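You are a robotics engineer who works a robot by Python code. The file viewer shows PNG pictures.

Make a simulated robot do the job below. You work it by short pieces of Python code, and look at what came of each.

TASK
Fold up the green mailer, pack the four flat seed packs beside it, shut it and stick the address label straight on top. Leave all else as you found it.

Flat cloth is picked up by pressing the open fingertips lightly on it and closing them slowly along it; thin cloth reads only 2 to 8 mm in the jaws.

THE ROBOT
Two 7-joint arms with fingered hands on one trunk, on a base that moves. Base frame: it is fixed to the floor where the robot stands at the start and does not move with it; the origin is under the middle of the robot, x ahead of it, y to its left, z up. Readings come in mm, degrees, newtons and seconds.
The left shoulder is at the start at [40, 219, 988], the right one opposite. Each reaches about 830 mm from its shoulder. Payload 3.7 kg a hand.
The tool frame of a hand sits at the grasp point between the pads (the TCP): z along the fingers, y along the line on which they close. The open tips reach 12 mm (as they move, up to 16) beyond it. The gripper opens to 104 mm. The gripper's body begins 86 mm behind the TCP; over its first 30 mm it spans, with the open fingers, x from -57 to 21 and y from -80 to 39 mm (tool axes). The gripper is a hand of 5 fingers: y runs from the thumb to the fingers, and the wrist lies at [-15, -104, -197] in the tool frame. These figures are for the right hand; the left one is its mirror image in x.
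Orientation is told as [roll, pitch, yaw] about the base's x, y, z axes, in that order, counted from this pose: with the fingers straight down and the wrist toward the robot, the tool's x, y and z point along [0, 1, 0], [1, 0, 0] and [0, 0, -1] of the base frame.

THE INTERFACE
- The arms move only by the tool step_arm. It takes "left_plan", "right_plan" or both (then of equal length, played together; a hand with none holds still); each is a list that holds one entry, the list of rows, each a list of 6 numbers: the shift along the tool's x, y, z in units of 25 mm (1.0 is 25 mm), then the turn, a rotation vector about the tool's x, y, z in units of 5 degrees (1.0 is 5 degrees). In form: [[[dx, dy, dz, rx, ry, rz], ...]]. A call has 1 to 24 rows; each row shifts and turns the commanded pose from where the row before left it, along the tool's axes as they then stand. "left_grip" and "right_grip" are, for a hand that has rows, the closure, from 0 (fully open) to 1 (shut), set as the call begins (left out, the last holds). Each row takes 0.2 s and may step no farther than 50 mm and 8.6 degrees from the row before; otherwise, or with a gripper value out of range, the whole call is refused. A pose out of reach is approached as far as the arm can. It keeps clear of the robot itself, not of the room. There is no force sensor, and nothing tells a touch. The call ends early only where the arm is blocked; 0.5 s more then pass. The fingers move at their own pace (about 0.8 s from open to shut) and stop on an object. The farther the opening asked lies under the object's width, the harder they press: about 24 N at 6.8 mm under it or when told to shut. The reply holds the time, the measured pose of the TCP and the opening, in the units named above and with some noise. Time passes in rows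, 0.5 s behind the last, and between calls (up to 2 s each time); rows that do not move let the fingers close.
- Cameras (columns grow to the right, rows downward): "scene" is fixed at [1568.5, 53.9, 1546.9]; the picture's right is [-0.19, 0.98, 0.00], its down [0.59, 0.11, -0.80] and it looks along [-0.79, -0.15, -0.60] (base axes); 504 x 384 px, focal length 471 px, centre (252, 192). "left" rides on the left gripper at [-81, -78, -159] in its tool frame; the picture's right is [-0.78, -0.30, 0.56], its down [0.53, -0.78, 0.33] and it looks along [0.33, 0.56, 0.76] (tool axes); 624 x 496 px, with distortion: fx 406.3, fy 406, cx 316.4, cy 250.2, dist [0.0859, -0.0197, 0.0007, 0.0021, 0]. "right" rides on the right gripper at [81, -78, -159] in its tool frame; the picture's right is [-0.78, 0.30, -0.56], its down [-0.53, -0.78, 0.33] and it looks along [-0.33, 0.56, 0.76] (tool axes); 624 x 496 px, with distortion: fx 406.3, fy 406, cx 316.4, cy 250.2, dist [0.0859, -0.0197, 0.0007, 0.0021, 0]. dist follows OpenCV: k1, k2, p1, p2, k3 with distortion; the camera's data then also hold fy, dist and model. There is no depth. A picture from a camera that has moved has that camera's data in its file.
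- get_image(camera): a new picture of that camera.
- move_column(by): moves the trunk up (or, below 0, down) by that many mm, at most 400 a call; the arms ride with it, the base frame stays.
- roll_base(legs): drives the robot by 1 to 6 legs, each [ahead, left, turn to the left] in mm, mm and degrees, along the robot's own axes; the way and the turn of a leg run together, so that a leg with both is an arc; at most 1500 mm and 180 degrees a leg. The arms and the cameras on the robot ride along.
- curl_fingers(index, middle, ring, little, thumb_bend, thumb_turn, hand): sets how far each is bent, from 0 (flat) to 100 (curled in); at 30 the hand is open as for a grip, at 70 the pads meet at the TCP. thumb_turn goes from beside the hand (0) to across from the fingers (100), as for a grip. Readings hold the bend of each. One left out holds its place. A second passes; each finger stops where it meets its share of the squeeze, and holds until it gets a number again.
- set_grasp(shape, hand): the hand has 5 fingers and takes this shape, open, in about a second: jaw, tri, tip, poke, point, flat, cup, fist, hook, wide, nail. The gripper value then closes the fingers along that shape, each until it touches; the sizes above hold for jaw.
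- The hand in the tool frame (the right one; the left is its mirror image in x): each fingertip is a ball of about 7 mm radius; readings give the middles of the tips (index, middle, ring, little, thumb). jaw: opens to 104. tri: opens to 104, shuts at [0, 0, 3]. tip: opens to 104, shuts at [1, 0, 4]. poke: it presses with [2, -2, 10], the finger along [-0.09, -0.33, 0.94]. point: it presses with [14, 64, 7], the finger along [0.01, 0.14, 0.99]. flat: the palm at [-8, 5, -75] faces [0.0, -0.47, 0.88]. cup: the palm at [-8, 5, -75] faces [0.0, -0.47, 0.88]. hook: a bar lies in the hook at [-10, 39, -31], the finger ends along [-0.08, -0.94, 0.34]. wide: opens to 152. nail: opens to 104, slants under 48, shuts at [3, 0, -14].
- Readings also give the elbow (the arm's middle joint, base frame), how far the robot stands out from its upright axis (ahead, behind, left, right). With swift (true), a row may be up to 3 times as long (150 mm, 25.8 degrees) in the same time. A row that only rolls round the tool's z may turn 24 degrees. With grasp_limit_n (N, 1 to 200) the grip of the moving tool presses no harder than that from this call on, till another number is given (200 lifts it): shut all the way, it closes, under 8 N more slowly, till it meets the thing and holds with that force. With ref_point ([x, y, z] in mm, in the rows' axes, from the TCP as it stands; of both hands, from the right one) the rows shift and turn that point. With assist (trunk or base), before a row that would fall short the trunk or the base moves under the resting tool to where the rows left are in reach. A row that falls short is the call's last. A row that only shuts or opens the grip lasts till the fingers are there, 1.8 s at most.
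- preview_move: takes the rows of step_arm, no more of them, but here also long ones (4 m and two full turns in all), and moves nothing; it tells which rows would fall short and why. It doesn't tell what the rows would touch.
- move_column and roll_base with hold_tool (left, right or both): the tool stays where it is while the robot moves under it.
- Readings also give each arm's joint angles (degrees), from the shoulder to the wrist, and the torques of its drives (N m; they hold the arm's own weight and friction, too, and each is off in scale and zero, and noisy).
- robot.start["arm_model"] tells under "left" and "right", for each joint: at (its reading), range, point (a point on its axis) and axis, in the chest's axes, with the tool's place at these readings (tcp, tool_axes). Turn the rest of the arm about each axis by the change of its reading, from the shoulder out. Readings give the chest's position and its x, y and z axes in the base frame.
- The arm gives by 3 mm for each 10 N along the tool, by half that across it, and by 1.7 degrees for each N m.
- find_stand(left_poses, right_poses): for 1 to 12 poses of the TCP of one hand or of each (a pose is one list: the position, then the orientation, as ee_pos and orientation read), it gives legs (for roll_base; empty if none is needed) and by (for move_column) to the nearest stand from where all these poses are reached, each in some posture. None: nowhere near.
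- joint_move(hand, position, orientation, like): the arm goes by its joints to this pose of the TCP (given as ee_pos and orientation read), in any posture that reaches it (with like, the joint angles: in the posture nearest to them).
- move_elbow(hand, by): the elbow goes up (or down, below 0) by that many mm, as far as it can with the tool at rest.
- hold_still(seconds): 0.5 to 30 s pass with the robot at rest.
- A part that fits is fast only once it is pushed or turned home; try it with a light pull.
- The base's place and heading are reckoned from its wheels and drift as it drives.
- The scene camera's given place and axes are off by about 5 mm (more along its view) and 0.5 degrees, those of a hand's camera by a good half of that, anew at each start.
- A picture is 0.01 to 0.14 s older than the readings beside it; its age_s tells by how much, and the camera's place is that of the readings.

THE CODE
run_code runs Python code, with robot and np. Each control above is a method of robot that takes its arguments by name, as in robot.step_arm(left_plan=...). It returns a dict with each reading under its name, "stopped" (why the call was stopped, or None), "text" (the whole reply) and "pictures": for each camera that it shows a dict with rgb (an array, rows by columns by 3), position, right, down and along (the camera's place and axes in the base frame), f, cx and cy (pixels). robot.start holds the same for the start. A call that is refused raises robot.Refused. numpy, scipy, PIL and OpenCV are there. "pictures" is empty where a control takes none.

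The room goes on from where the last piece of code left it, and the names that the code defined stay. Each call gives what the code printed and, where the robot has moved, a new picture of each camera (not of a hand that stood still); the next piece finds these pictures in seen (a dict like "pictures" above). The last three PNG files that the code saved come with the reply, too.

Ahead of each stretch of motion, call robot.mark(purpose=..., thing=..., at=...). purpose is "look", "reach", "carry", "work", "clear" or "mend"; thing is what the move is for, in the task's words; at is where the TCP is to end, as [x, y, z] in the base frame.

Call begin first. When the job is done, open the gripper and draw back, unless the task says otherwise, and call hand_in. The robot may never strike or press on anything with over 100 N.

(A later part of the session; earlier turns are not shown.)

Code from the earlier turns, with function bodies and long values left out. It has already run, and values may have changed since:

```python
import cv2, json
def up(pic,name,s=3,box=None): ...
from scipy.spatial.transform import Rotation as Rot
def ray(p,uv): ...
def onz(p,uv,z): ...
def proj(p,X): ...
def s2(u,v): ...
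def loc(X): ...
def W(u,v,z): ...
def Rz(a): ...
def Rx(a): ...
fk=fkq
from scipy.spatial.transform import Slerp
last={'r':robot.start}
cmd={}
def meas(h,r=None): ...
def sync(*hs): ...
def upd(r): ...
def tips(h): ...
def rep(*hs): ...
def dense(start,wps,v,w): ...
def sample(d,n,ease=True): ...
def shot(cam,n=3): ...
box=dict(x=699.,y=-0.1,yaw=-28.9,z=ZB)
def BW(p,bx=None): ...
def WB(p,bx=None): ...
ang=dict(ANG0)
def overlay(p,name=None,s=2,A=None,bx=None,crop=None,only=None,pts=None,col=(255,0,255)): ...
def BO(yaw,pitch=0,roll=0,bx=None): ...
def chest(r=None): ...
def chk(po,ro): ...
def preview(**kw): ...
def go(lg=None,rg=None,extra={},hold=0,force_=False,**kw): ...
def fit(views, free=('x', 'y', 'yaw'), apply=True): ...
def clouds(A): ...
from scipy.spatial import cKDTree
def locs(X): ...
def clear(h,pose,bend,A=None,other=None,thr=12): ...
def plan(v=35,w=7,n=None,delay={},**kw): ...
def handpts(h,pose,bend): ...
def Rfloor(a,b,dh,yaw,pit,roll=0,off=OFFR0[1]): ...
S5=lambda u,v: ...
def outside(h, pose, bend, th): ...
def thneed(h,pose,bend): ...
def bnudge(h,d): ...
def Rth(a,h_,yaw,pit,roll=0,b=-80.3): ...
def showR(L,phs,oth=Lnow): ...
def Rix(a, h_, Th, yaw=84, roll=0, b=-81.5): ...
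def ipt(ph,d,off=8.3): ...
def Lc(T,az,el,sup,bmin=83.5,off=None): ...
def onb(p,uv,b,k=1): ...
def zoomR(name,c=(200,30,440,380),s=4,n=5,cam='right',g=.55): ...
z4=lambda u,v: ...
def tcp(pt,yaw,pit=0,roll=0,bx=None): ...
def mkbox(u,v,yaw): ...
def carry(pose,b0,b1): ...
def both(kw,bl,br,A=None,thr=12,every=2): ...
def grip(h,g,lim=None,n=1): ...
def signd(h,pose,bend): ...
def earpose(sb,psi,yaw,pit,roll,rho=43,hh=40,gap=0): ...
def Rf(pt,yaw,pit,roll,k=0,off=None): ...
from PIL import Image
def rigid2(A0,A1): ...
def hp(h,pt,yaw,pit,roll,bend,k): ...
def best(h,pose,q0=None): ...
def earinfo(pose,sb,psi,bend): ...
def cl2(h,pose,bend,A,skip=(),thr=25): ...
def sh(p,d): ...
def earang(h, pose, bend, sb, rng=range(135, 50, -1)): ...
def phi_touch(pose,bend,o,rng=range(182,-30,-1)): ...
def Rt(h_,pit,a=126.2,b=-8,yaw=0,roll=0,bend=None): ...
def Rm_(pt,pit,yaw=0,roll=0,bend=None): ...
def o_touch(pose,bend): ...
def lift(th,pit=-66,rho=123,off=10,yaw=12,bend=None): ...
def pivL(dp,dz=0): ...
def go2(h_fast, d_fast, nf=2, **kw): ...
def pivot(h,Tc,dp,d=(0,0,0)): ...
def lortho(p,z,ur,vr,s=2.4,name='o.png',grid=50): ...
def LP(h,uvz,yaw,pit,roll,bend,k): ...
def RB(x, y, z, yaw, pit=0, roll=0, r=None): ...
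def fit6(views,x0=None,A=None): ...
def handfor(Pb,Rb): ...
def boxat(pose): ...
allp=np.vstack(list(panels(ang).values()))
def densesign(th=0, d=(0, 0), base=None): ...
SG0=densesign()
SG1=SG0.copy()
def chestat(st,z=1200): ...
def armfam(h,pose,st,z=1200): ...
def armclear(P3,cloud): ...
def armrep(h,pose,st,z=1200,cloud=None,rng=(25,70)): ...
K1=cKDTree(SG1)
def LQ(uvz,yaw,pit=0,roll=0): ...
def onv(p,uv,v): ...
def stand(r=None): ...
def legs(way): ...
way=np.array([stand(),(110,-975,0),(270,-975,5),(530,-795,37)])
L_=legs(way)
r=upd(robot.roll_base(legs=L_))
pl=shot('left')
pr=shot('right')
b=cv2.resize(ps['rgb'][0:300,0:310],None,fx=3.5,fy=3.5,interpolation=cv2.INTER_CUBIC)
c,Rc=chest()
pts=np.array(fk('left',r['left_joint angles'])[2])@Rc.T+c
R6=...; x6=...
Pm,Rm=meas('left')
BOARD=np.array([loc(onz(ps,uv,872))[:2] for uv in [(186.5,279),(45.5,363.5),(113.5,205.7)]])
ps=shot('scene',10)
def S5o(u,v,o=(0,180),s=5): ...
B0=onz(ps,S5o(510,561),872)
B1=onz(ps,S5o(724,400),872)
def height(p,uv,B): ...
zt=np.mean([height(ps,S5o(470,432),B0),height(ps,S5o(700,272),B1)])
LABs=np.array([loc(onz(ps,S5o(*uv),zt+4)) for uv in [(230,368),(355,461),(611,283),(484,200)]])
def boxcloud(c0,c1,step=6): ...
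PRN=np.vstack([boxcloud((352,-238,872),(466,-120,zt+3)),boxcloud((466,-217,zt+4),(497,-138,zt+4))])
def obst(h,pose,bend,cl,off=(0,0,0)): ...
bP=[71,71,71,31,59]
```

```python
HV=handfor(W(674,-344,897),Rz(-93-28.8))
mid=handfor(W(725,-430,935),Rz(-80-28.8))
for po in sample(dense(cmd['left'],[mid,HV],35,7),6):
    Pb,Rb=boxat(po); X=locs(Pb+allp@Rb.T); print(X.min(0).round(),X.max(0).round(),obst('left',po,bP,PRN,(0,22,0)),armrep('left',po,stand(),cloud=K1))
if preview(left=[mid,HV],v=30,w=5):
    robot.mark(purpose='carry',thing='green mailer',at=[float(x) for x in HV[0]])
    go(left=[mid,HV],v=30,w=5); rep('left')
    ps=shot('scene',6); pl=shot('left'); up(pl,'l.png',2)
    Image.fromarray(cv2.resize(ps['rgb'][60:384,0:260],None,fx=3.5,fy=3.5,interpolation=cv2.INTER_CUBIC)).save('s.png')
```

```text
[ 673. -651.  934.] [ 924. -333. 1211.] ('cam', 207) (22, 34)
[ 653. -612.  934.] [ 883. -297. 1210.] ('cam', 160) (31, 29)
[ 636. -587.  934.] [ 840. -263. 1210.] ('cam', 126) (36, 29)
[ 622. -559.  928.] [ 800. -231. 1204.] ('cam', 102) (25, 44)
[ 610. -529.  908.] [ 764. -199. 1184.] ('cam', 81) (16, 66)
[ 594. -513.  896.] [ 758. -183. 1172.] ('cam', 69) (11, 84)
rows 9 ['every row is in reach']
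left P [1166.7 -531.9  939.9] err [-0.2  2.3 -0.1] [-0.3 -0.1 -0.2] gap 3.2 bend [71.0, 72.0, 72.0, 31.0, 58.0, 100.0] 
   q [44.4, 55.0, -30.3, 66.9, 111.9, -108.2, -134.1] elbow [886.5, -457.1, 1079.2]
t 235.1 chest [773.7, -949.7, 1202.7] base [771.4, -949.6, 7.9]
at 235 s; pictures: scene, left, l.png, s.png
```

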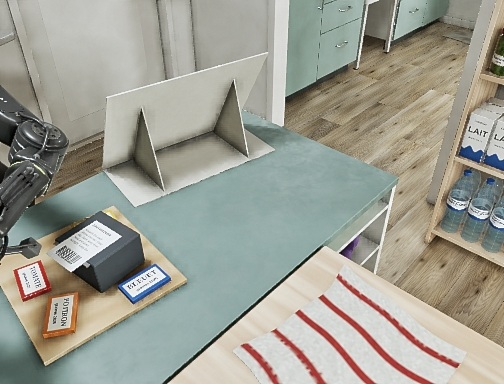

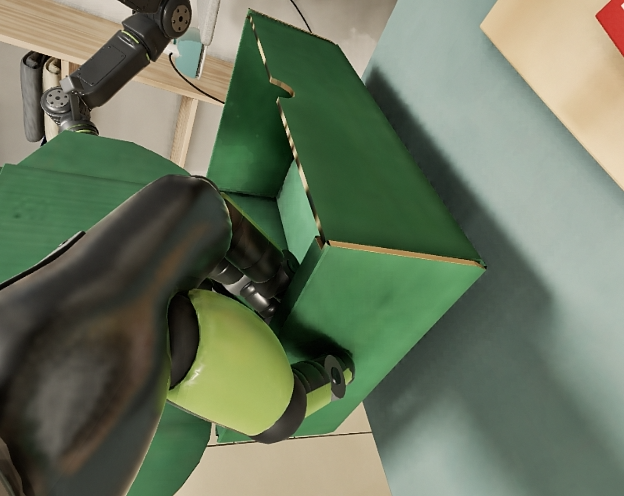

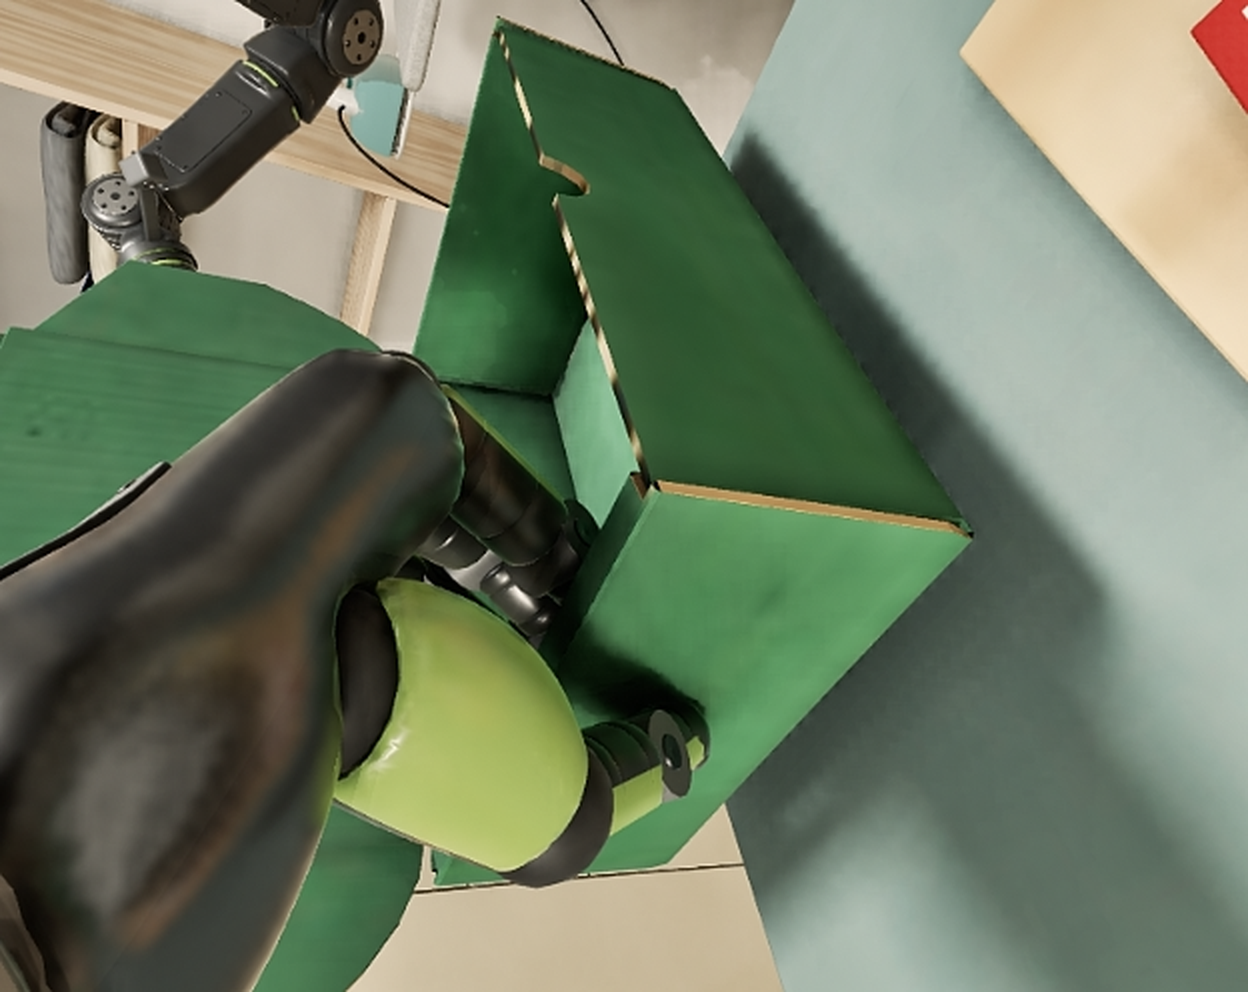

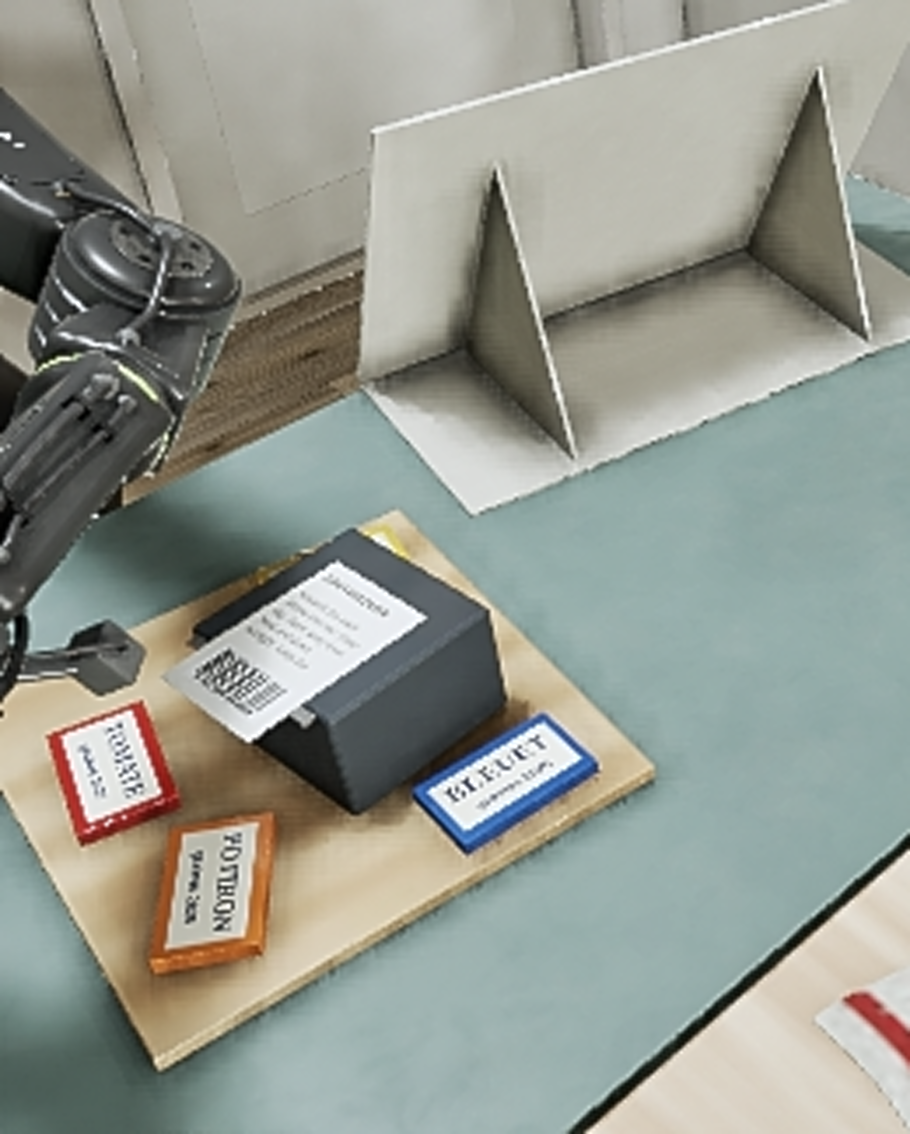

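```python
print('board',[loc(onz(pl,s2(*uv),872)).round(1).tolist() for uv in [(961,52),(1247,379),(996,1)]])
print('red corner',loc(onz(pl,s2(1191,32),883)).round(1), 'scene',loc(onz(ps,S5o(66,449),883)).round(1))
print('far edge',[loc(onz(pl,s2(*uv),860.7)).round(1).tolist() for uv in [(727,805),(785,991)]])
print('right edge',[loc(onz(pl,s2(*uv),860.7)).round(1).tolist() for uv in [(727,165),(793,2)]])
x6,R6=fit6([(pl,[((-118,-75,69),s2(660,486)),((-118,-75,-2),s2(970,536)),((-118,75,69),s2(435,886)),((118,-75,69),s2(498,18)),((118,-75,-2),s2(676,90)),((107,72,0),s2(553,396))])],x0=np.r_[boxat(meas('left'))[0],Rot.from_matrix(boxat(meas('left'))[1]).as_rotvec()])
Pm,Rm=meas('left'); GB=(Rm.T@(x6[:3]-Pm),Rm.T@R6)
print(locs(x6[:3]+np.array([(-118,-75,-2.6),(-118,75,-2.6),(118,75,-2.6),(118,-75,-2.6)])@R6.T).round())
```

```text
board [[540.5, -338.2, 872.0], [560.6, -220.9, 872.0], [528.6, -336.5, 872.0]]
red corner [ 521.5 -268.3  883. ] scene [ 533.9 -288.5  883. ]
far edge [[761.4, -251.0, 860.7], [764.6, -195.0, 860.7]]
right edge [[612.5, -453.2, 860.7], [553.8, -459.1, 860.7]]
res [-0.8  0.8  2.7 -0.2 -0.4 -3.5 -0.   0.2 -0.5 -0.  -0.5  1.8]
local [ 675.  -345.2  895. ] yaw -92.5 pitch(far down) 0.6 roll 0.2
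[[ 605. -224.  893.]
 [ 755. -231.  894.]
 [ 745. -466.  891.]
 [ 595. -460.  891.]]
at 235 s; pictures: none, as the robot has not moved
```

```python
sync('left')
PL=handfor(W(663,-339,862.5),Rz(-93-28.8))
if preview(left=[PL],v=12):
    robot.mark(purpose='carry',thing='green mailer',at=[float(x) for x in PL[0]])
    go(left=[PL],v=12); rep('left')
    robot.mark(purpose='clear',thing='green mailer',at=[float(x) for x in PL[0]])
    grip('left',0.62); rep('left')
    box.update(mkbox(663,-339,-93))
    pl=shot('left'); overlay(pl,'l.png'); print(WB(tips('left')).round())
```

```text
rows 4 ['every row is in reach']
left P [1159.7 -522.5  905.8] err [-0.6 -1.7 -0.5] [0.4 0.  0.1] gap 3.2 bend [71.0, 72.0, 72.0, 31.0, 58.0, 100.0] 
   q [42.3, 54.0, -30.9, 62.8, 109.8, -107.9, -139.4] elbow [887.2, -459.4, 1069.8]
t 237.1 chest [773.7, -949.8, 1202.6] base [771.4, -949.6, 7.9]
left P [1159.2 -522.4  906.2] err [-1.1 -1.6 -0.1] [0.3 0.1 0.1] gap 59.5 bend [48.0, 48.0, 48.0, 13.0, 47.0, 100.0] 
   q [42.3, 54.0, -30.8, 62.7, 109.9, -108.0, -139.5] elbow [887.2, -459.4, 1069.8]
t 238.6 chest [773.5, -949.8, 1202.6] base [771.4, -949.6, 7.9]
[[ -67.  -19.   40.]
 [ -68.   -4.   49.]
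 [ -68.    8.   61.]
 [ -39.    6.   99.]
 [-142.   -8.   36.]]
at 239 s; pictures: scene, left, l.png
```

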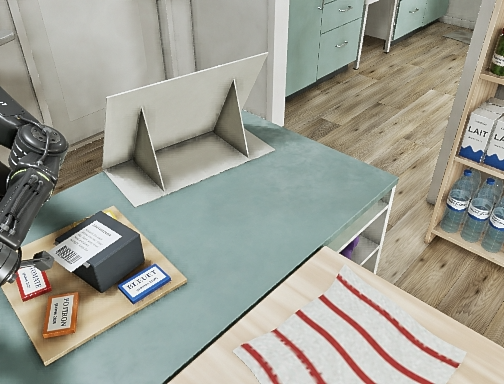

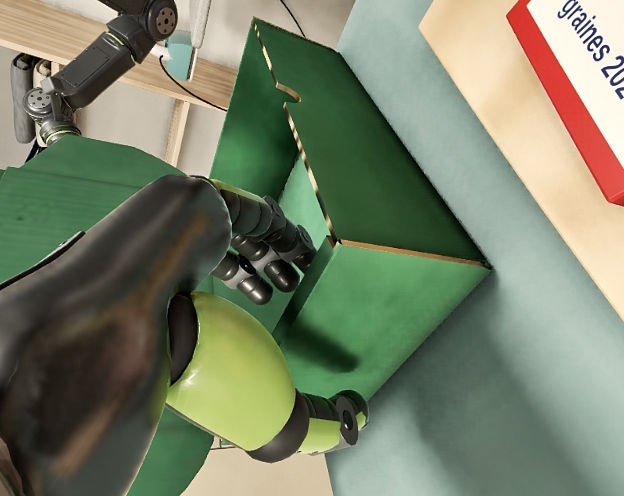

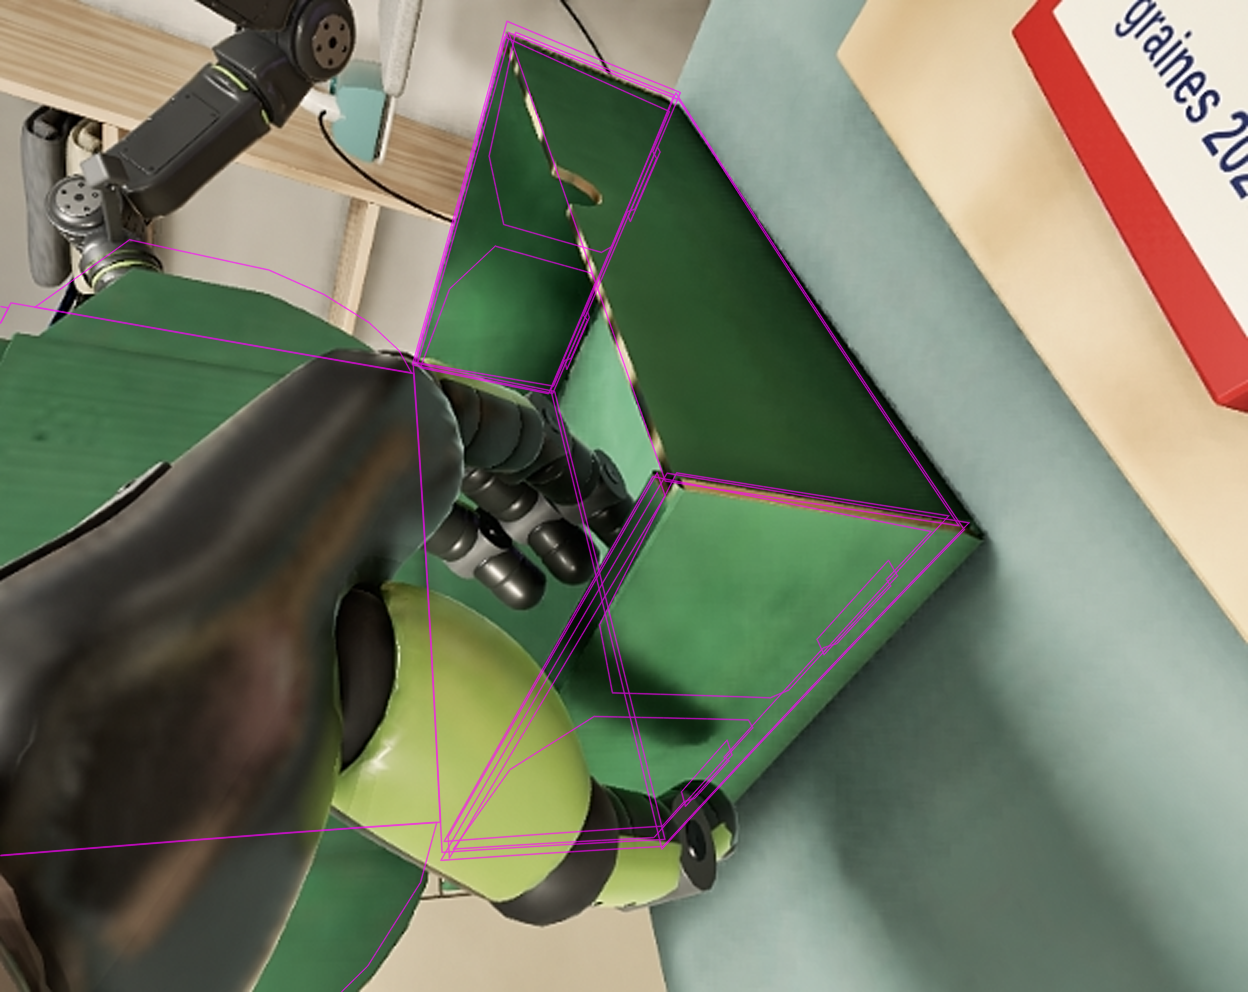

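```python
fit([(pl,[('o',-184.3,-74.5,s2(682,484)),('o',-116,-74.5,s2(978,535)),('o',184.3,-74.5,s2(511,35)),('o',116,-74.5,s2(679,98)),('base',107,72,s2(555,396))])])
SOFF=np.array([-12.5,20.5,0])
def rect(P):
    P=np.array(P)[:,:2]; c=P.mean(0); e1=(P[1]-P[0]+P[2]-P[3])/2; e2=(P[3]-P[0]+P[2]-P[1])/2
    if np.linalg.norm(e1)<np.linalg.norm(e2): e1,e2=e2,e1
    a1=np.degrees(np.arctan2(e1[1],e1[0])); a2=np.degrees(np.arctan2(e2[1],e2[0]))+90; a2=a1+(a2-a1+90)%180-90
    return c.round(1),round(np.linalg.norm(e1),1),round(np.linalg.norm(e2),1),round((2*a1+a2)/3%180,1)
PK={}
for k,uvs in dict(red=[(66,449),(205,400),(252,535),(112,592)],orange=[(243,582),(391,560),(376,749),(214,775)],blue=[(588,527),(779,420),(856,484),(666,604)]).items():
    PK[k]=rect([loc(onz(ps,S5o(*uv),882))+SOFF for uv in uvs]); print(k,PK[k])
print('yellow',[(loc(onz(ps,S5o(*uv),882))+SOFF).round() for uv in [(366,215),(551,150),(582,196)]])
print('red near edge by hand cam: top',[loc(onz(pl,s2(*uv),882)).round(1) for uv in [(1013,33),(1232,398)]],'bottom',loc(onz(pl,s2(1216,404),872)).round(1))
PRN=np.vstack([boxcloud((352,-236,872),(462,-120,941)),boxcloud((462,-212,944),(494,-135,944))])+SOFF
K0=cKDTree(SG0+SOFF); K1=cKDTree(SG1+SOFF); SIGNP=SG1[::4]+SOFF
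def pv(h,wps):
    po,ro=plan(**{h:wps}); return chk(po,ro)
up_=bnudge('left',(0,-6,70))
for k,hd_ in (('orange',-38),('red',-17),('red',73),('blue',83),('blue',-7)):
    c=PK[k][0]; G=LQ((c[0],c[1],885),hd_); print(k,hd_,pv('left',[up_,LQ((c[0],c[1],985),hd_),G])[1],best('left',G))
```

```text
res [-2.7  0.8  1.3 -0.7 -2.5 -3.8 -0.8 -0.4 -0.3  4.8]
{'x': 1116.9, 'y': -614.0, 'yaw': -121.1} local [ 663.3 -334.9] -92.3
red (array([ 510.5, -221.3]), np.float64(82.5), np.float64(50.2), np.float64(70.9))
orange (array([ 521.4, -107.4]), np.float64(84.9), np.float64(51.8), np.float64(51.5))
blue (array([381.8, -49.5]), np.float64(82.9), np.float64(49.7), np.float64(172.5))
yellow [array([ 368., -298.,  882.]), array([ 290., -272.,  882.]), array([ 302., -236.,  882.])]
red near edge by hand cam: top [array([ 521.7, -267.4,  882. ]), array([ 545.2, -190.1,  882. ])] bottom [ 549. -197.  872.]
orange -38 ['every row is in reach'] (array([  68.,   71.,  -83.,   45.,  132.,  -84., -108.]), 31, 36)
red -17 ['every row is in reach'] (array([  88.,   98., -111.,   96.,  127.,  -51.,  -76.]), 36, 35)
red 73 ['every row is in reach'] (array([-49.,  67.,  33., 127.,  33., -68.,  68.]), 17, 47)
blue 83 ['every row is in reach'] (array([-17.,  52.,  40.,  88.,  39., -69.,  21.]), 46, 41)
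blue -7 ['every row is in reach'] (array([  36.,   72.,  -25.,   25.,  110.,  -89., -101.]), 23, 59)
at 239 s; pictures: scene
```

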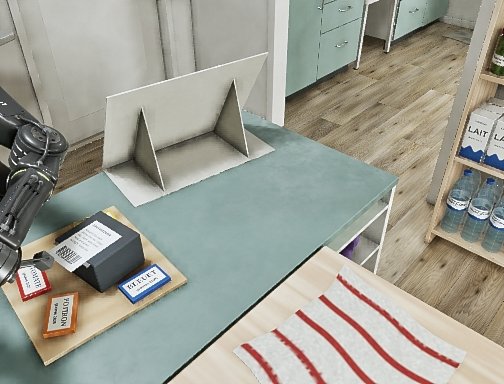

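```python
sync('left')
b48=[48,48,48,13,48]
def trk(h,wps,bend,n=8,thr=15,start=None,A=None):
    for po in sample(dense(start or cmd[h],wps,35,7),n):
        print(loc(po[0]).round(),[s for s in clear(h,po,bend,A or ang,thr=thr) if 'counter' not in s],obst(h,po,bend,PRN))
c=PK['orange'][0]; HO=LQ((c[0],c[1],965),-38.5)
wl=[bnudge('left',(0,-4,58)),(W(610,-165,995),Slerp([0,1],Rot.from_matrix([cmd['left'][1],HO[1]]))(.5).as_matrix()),HO]
trk('left',wl,b48)
if preview(left=wl):
    robot.mark(purpose='reach',thing='seed packs',at=[float(x) for x in HO[0]])
    go(left=wl,lg=0.56); rep('left')
    pl=shot('left'); up(pl,'l.png',2); lortho(pl,882,(440,640),(-290,-30),s=4,grid=20)
```

```text
[ 654. -235.  939.] ['thumb2~oN 10', 'thumb2~rN 10'] ('cam', 69)
[ 650. -231.  972.] [] ('cam', 104)
[ 637. -209.  986.] [] ('cam', 129)
[ 619. -180.  994.] [] ('thumb2', 124)
[ 601. -154.  994.] [] ('thumb2', 104)
[ 574. -134.  988.] [] ('thumb2', 73)
[ 540. -116.  974.] [] ('thumb2', 38)
[ 521. -107.  965.] [] ('thumb2', 27)
rows 12 ['every row is in reach']
left P [1103.7 -343.6  965.1] err [1.5 2.7 0.1] [-0.3 -0.   0.2] gap 67.3 bend [44.0, 45.0, 44.0, 44.0, 45.0, 99.0] 
   q [53.1, 69.5, -36.7, 49.9, 106.1, -101.6, -95.9] elbow [844.8, -422.9, 1145.1]
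t 241.6 chest [773.3, -950.5, 1200.4] base [771.4, -949.6, 7.9]
at 242 s; pictures: scene, left, l.png, o.png
```

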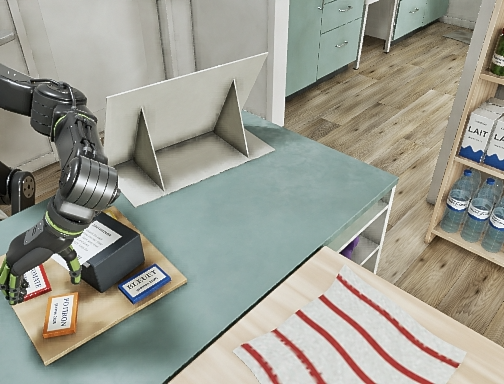

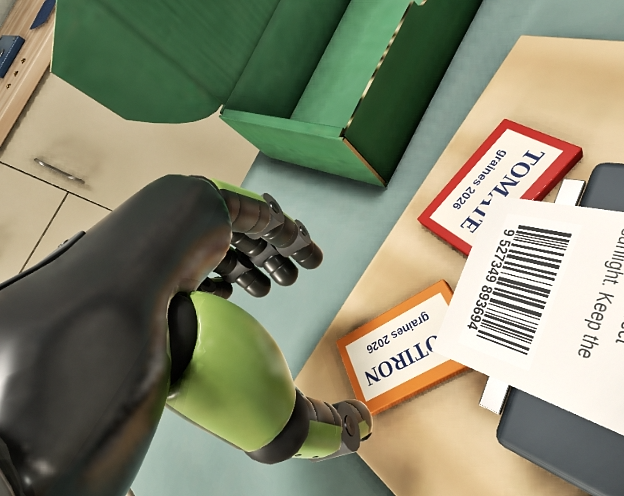

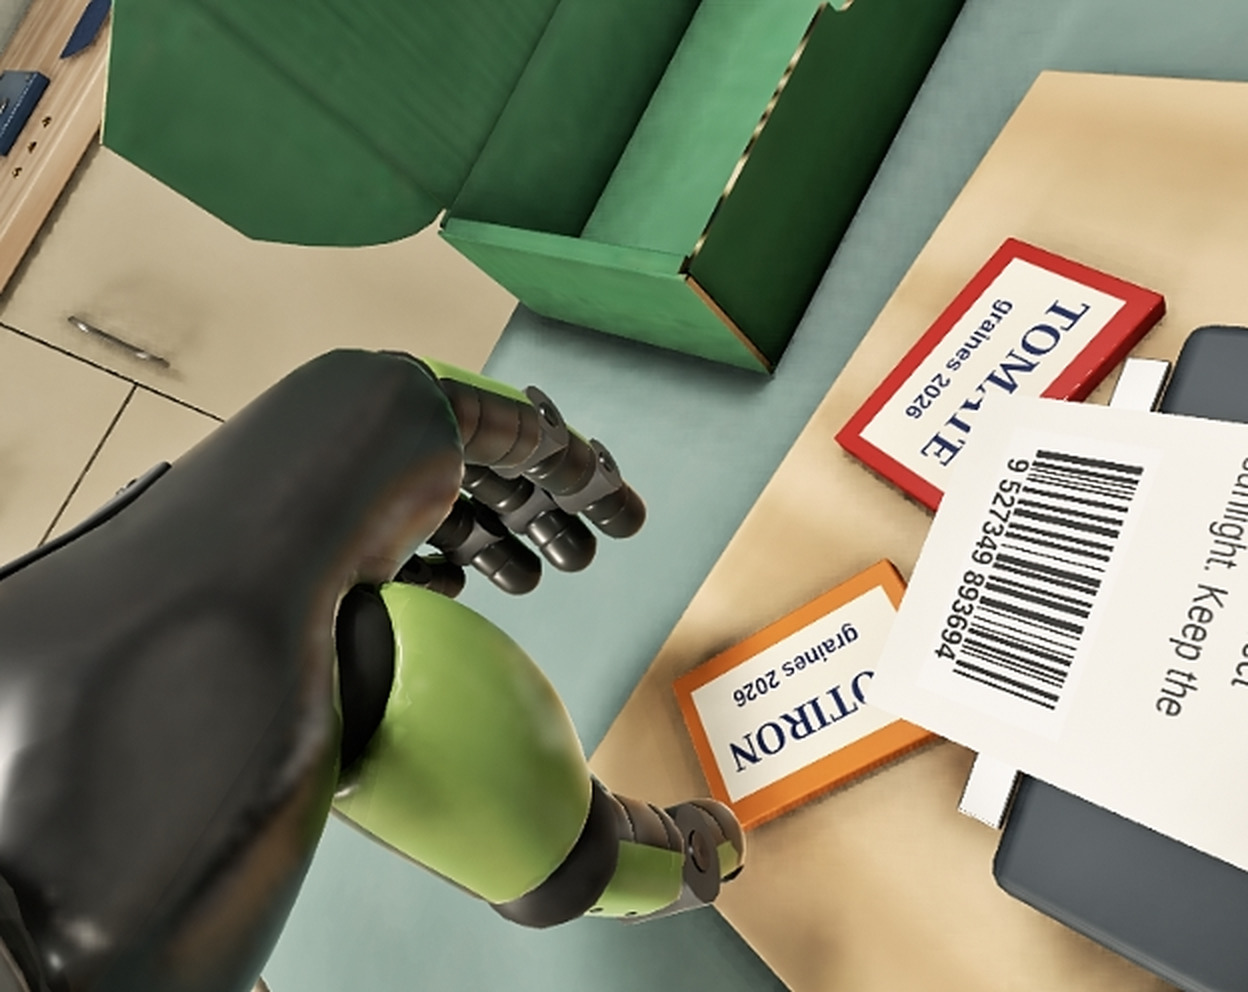

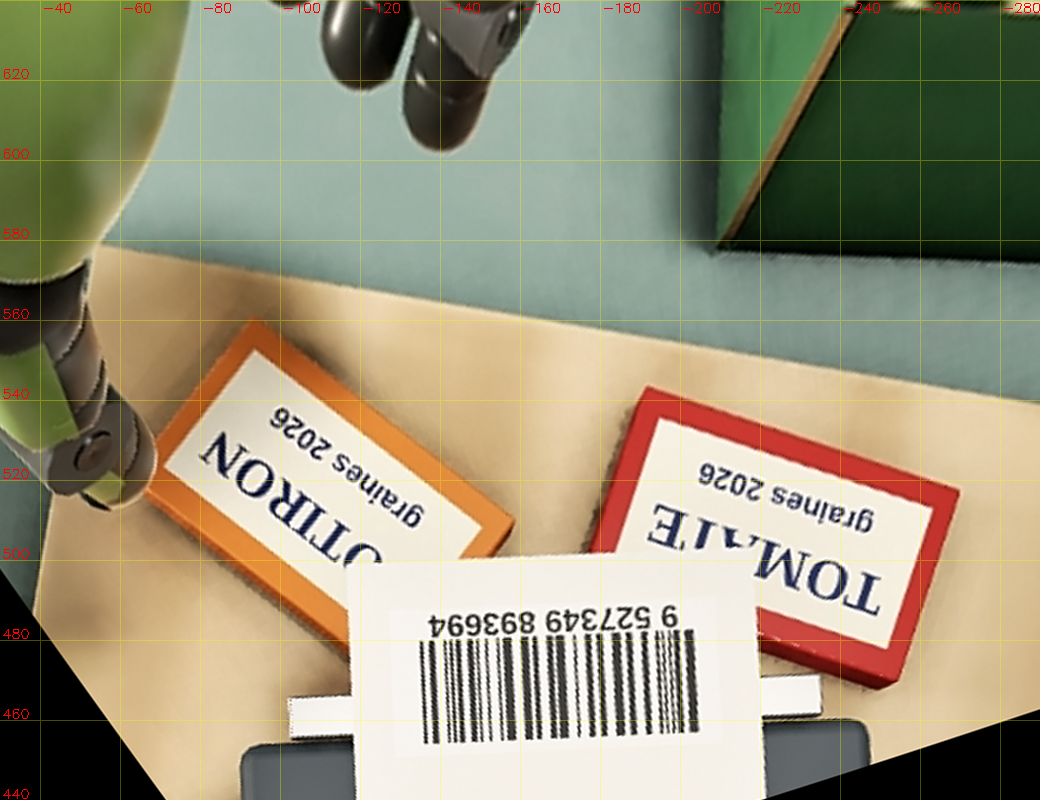

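```python
plo=pl
print(loc(pl['position']).round(1))
for z in (868,870,872,874): print(z,loc(onz(pl,s2(1043,71),z)).round(1))
T_=onz(pl,s2(1165,296),882); print('pack side',882-height(pl,s2(1165,316),T_))
for z in (940,944,948): print('label',z,[loc(onz(pl,s2(*uv),z)).round(1).tolist() for uv in [(869,702),(986,396)]],'printer',[loc(onz(pl,s2(*uv),z-3)).round(1).tolist() for uv in [(990,880),(1190,325)]])
zoomR('l.png',c=(400,100,624,440),s=3.5,n=4,cam='left',g=1)
# board top from the scene camera: thickness at two corners
for top,bot in [((934,497),(933,513)),((229,915),(232,928))]:
    pass
ps1=shot('scene',10); Image.fromarray(cv2.resize(ps1['rgb'][262:312,150:200],None,fx=18,fy=18,interpolation=cv2.INTER_CUBIC)).save('s.png')
```

```text
[ 408.5 -119.5 1123. ]
868 [ 538.4 -343.2  868. ]
870 [ 537.4 -341.4  870. ]
872 [ 536.4 -339.7  872. ]
874 [ 535.4 -337.9  874. ]
pack side 10.692045188942984
label 940 [[475.8, -117.6, 940.0], [479.8, -193.0, 940.0]] printer [[442.8, -97.2, 937.0], [448.8, -217.6, 937.0]]
label 944 [[474.3, -117.7, 944.0], [478.3, -191.4, 944.0]] printer [[442.1, -97.7, 941.0], [448.0, -215.5, 941.0]]
label 948 [[472.9, -117.7, 948.0], [476.7, -189.8, 948.0]] printer [[441.3, -98.2, 945.0], [447.1, -213.4, 945.0]]
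at 242 s; pictures: l.png, s.png
```

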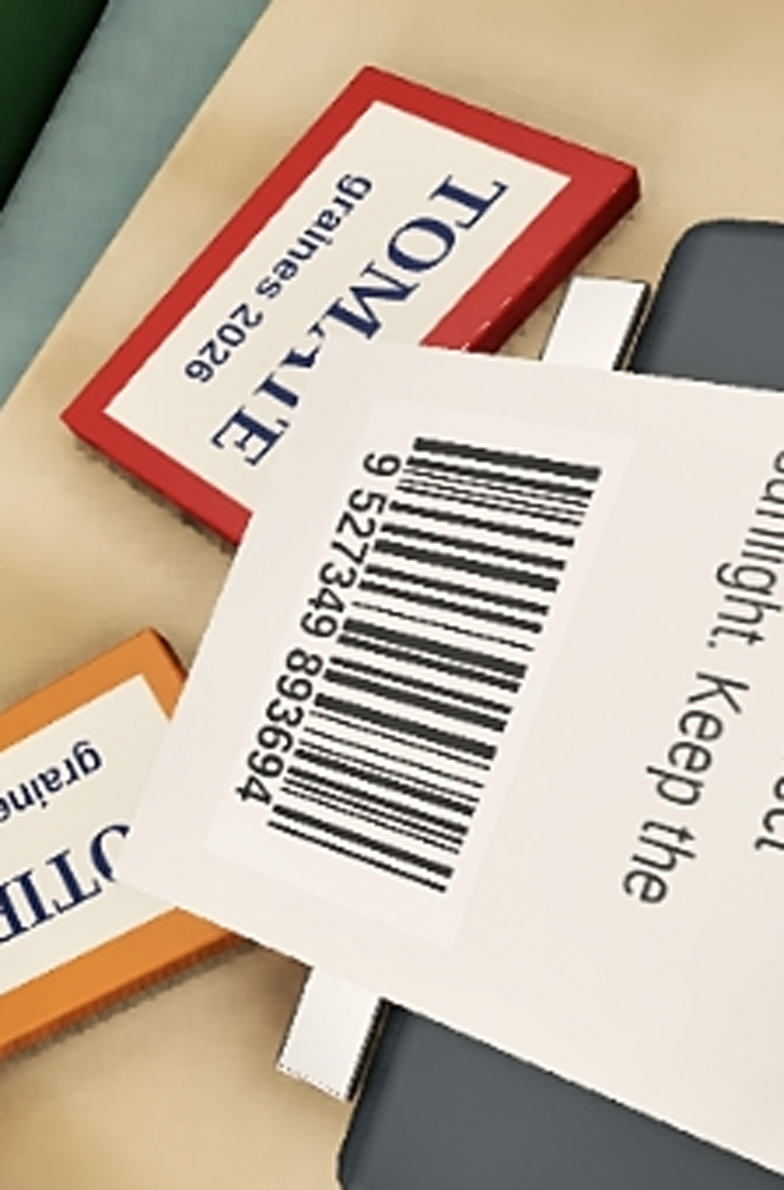

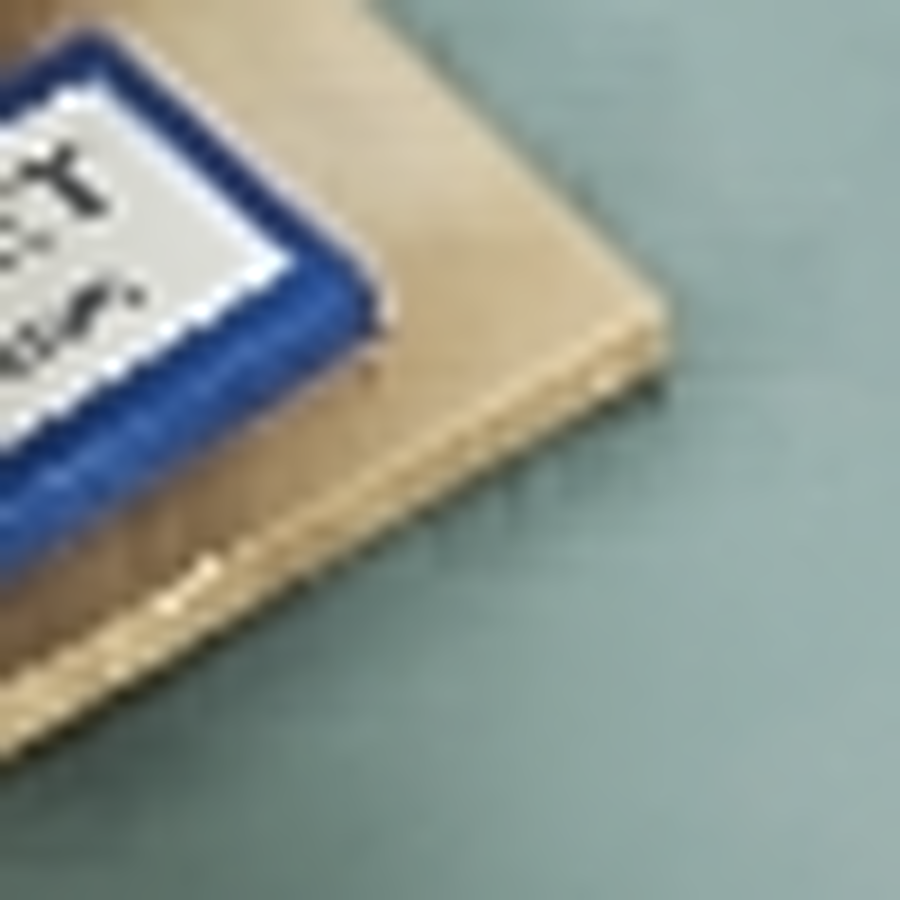

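```python
print(np.array(last['r']['left_fingertips']))
ZBD=870.7
sync('left')
G=LQ((516.5,-110.3,ZBD+13.6),-38.2); print(obst('left',G,[44]*5,PRN))
robot.mark(purpose='reach',thing='seed packs',at=[float(x) for x in G[0]])
go(left=[(G[0]+[0,0,25],G[1]),G],v=[28,14]); print(locs(tips('left')).round(1))
grip('left',1.0,lim=10); rep('left'); print(locs(tips('left')).round(1))
pl=shot('left'); up(pl,'l.png',2)
```

```text
[[ -5.8  41.3   4.1]
 [ 11.8  39.9   4.4]
 [ 27.   40.8   0.9]
 [ 42.9  42.8 -13.7]
 [  0.4 -41.4   2.7]]
('thumb1', 15)
[[ 546.5 -142.   879.6]
 [ 556.3 -127.4  879.3]
 [ 566.5 -116.   882.7]
 [ 578.1 -104.9  897.3]
 [ 485.6  -85.7  881.4]]
left P [1096.3 -349.8  884.6] err [-0.2 -3.3  0.3] [ 0.3  0.1 -0.3] gap 45.9 bend [53.0, 53.0, 55.0, 57.0, 53.0, 100.0] 
   q [41.9, 67.5, -36.0, 48.7, 108.1, -92.8, -102.2] elbow [838.9, -430.0, 1110.9]
t 244.7 chest [773.1, -950.4, 1200.4] base [771.4, -949.6, 7.9]
[[ 537.7 -136.6  880.4]
 [ 547.7 -123.7  880.5]
 [ 556.6 -107.9  884.2]
 [ 565.9  -97.1  896.3]
 [ 493.   -93.7  881.2]]
at 245 s; pictures: scene, left, l.png
```

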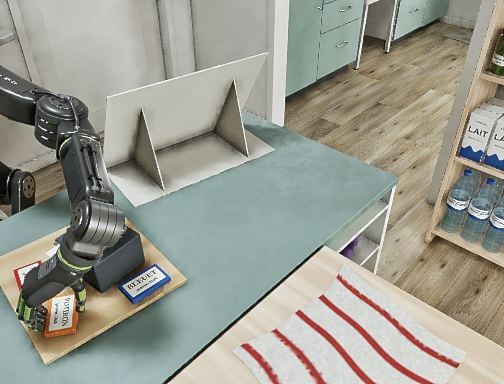

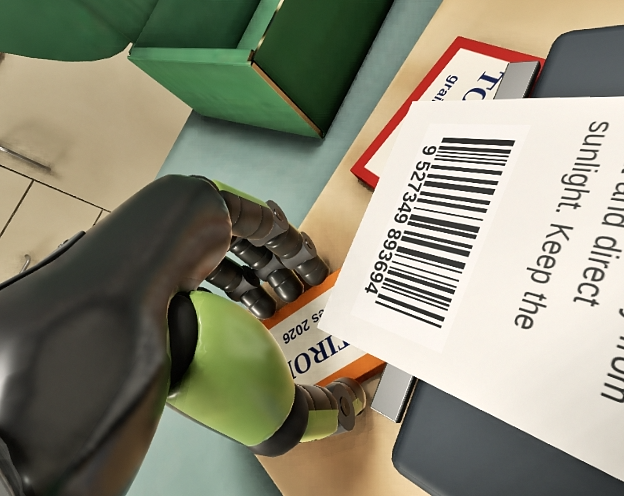

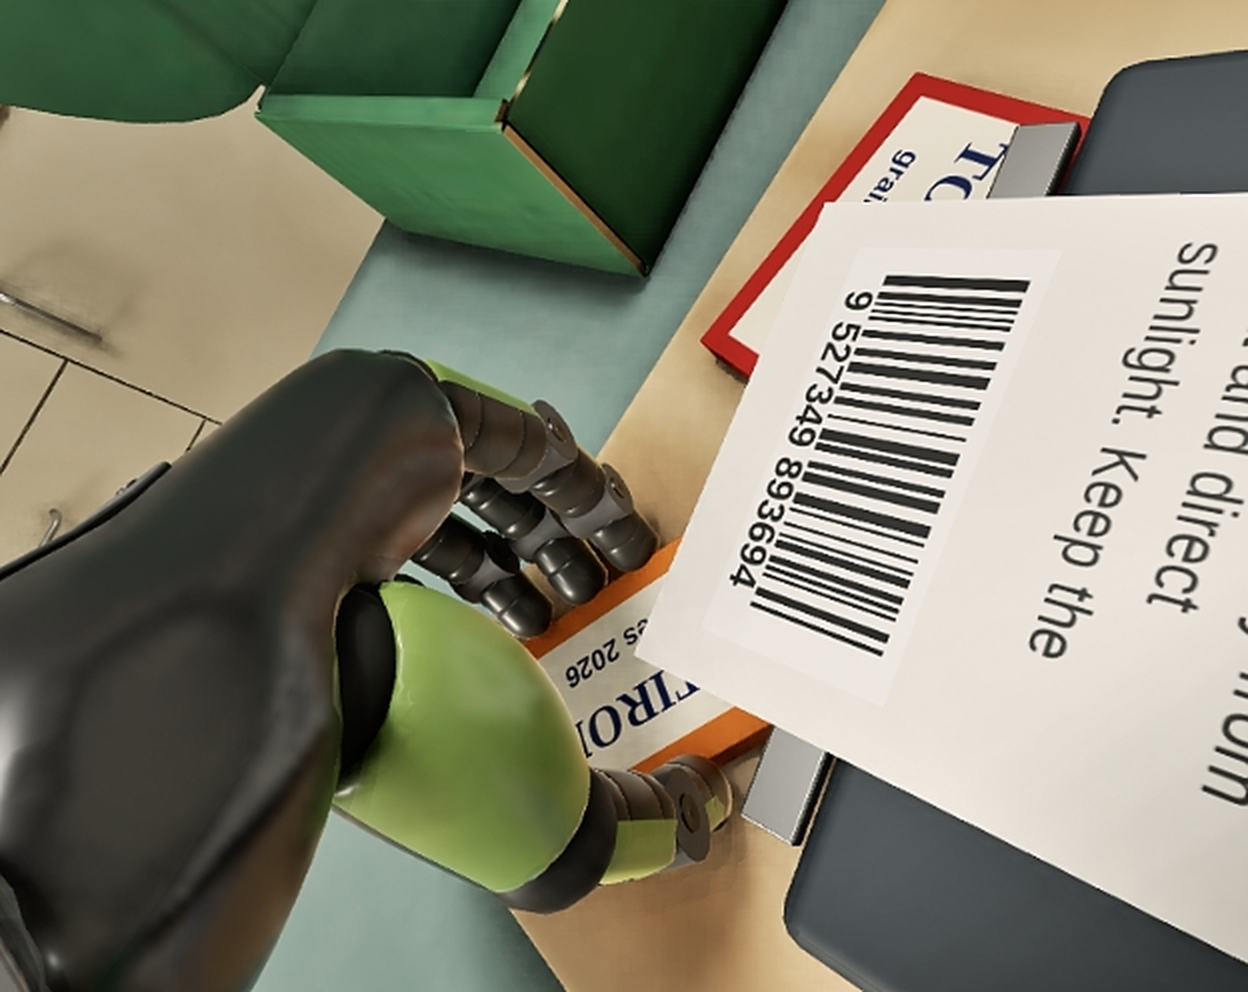

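```python
robot.mark(purpose='reach',thing='seed packs',at=[float(x) for x in cmd['left'][0]-[0,0,3]])
go(left=[nudge_ for nudge_ in [(cmd['left'][0]-[0,0,3.2],cmd['left'][1])]],n=2,extra={'grasp_limit_n':1.5}); print(locs(tips('left')).round(1),last['r']['left_finger_gap'])
grip('left',1.0,lim=12); print(locs(tips('left')).round(1),last['r']['left_finger_gap'])
def DP(a,z,b=3,dy=0): return (BW((a,b,z)),BO(90+dy,0,0))
zoff=meas('left')[0][2]-ZBD; print('tcp over pack bottom',zoff)
G=meas('left'); cmd['left']=G
wl=[(G[0]+W(6,3,40)-W(0,0,0),G[1]),(W(565,-160,980),Slerp([0,1],Rot.from_matrix([G[1],DP(0,0)[1]]))(.3).as_matrix()),(BW((-80,-8,122)),DP(0,0,dy=-8)[1]),DP(-45,95)]
b53=[53]*5; trk('left',wl,b53,n=10,thr=18); print(clear('left',DP(-45,zoff),b53,ang,thr=20),clear('left',DP(-45,zoff),[46]*5,ang,thr=20),pv('left',wl+[DP(-45,zoff)]))
```

```text
[[ 536.8 -136.2  878.5]
 [ 547.3 -122.8  878.7]
 [ 555.9 -108.8  881.8]
 [ 565.   -96.3  894.8]
 [ 491.6  -92.4  879.9]] 46.9
[[ 536.4 -136.   878.5]
 [ 547.  -122.5  878.7]
 [ 555.8 -107.8  883.4]
 [ 564.7  -96.   894.8]
 [ 491.3  -92.6  879.9]] 44.6
tcp over pack bottom 12.399999999999977
[ 520. -112.  901.] [] ('thumb1', 15)
[ 526. -111.  932.] [] ('thumb2', 19)
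[ 540. -129.  960.] [] ('thumb2', 28)
[ 560. -155.  979.] [] ('thumb2', 53)
[ 582. -177.  982.] [] ('thumb2', 73)
[ 609. -201.  984.] [] ('thumb2', 98)
[ 635. -225.  985.] [] ('thumb2', 125)
[ 656. -251.  985.] [] ('thumb2', 151)
[ 666. -277.  972.] [] ('thumb2', 168)
[ 668. -290.  958.] [] ('thumb1', 173)
['index3~base -1', 'little1~oN 13', 'little1~rN 7', 'little1~iN 7', 'thumb1~F 18', 'middle1~B 16', 'little1~eBN 12', 'index3~counter 1'] ['middle3~base -1', 'little1~oN 13', 'little1~rN 7', 'little1~iN 7', 'thumb1~F 14', 'middle1~B 14', 'little1~eBN 12', 'middle1~lid 18', 'middle3~counter 2'] (13, ['every row is in reach'])
at 246 s; pictures: scene
```

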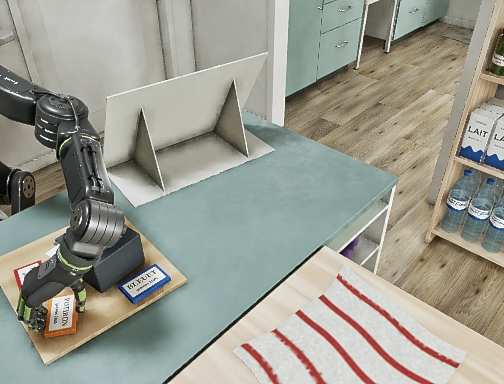

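```python
PRN=np.vstack([boxcloud((339,-216,871),(448,-98,941)),boxcloud((448,-192,944),(479,-115,944)),boxcloud((448,-207,932),(456,-102,940))])
def packpts(pose,along='x',zoff=12.4):
    hx,hy=(42,25) if along=='x' else (25,42); return pose[0]+boxcloud((-hx,-hy,zoff-10),(hx,hy,zoff),8)@pose[1].T
def packclear(pose,along='x',A=None):
    X=packpts(pose,along); d=cKDTree(PRN).query(locs(X))[0].min(); db=min(cKDTree(c).query(WB(X))[0].min() for k,c in clouds(A or ang).items() if k!='base'); return round(d),round(db)
wl=[(G[0]+W(22,6,32)-W(0,0,0),G[1]),(W(578,-150,978),Slerp([0,1],Rot.from_matrix([G[1],DP(0,0)[1]]))(.3).as_matrix()),(BW((-80,-8,120)),DP(0,0,dy=-8)[1]),DP(-43,92)]
print([packclear(po) for po in sample(dense(cmd['left'],wl,35,7),14)])
robot.mark(purpose='carry',thing='seed packs',at=[float(x) for x in DP(-43,13)[0]])
go(left=wl,v=32); rep('left')
pl=shot('left'); overlay(pl,'l.png')
```

```text
[(31, 95), (37, 87), (27, 77), (34, 60), (49, 48), (64, 39), (79, 36), (99, 37), (122, 38), (143, 39), (159, 39), (169, 36), (173, 25), (175, 27)]
left P [1142.7 -578.7  952.6] err [ 1.   0.  -2.7] [-0.3  0.1 -0.2] gap 36.1 bend [56.0, 55.0, 58.0, 61.0, 55.0, 100.0] 
   q [35.8, 81.5, -41.1, 115.8, 88.1, -51.9, -10.3] elbow [784.3, -412.9, 1158.4]
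t 249.6 chest [772.8, -950.7, 1198.7] base [771.4, -949.6, 7.9]
at 250 s; pictures: scene, left, l.png
```

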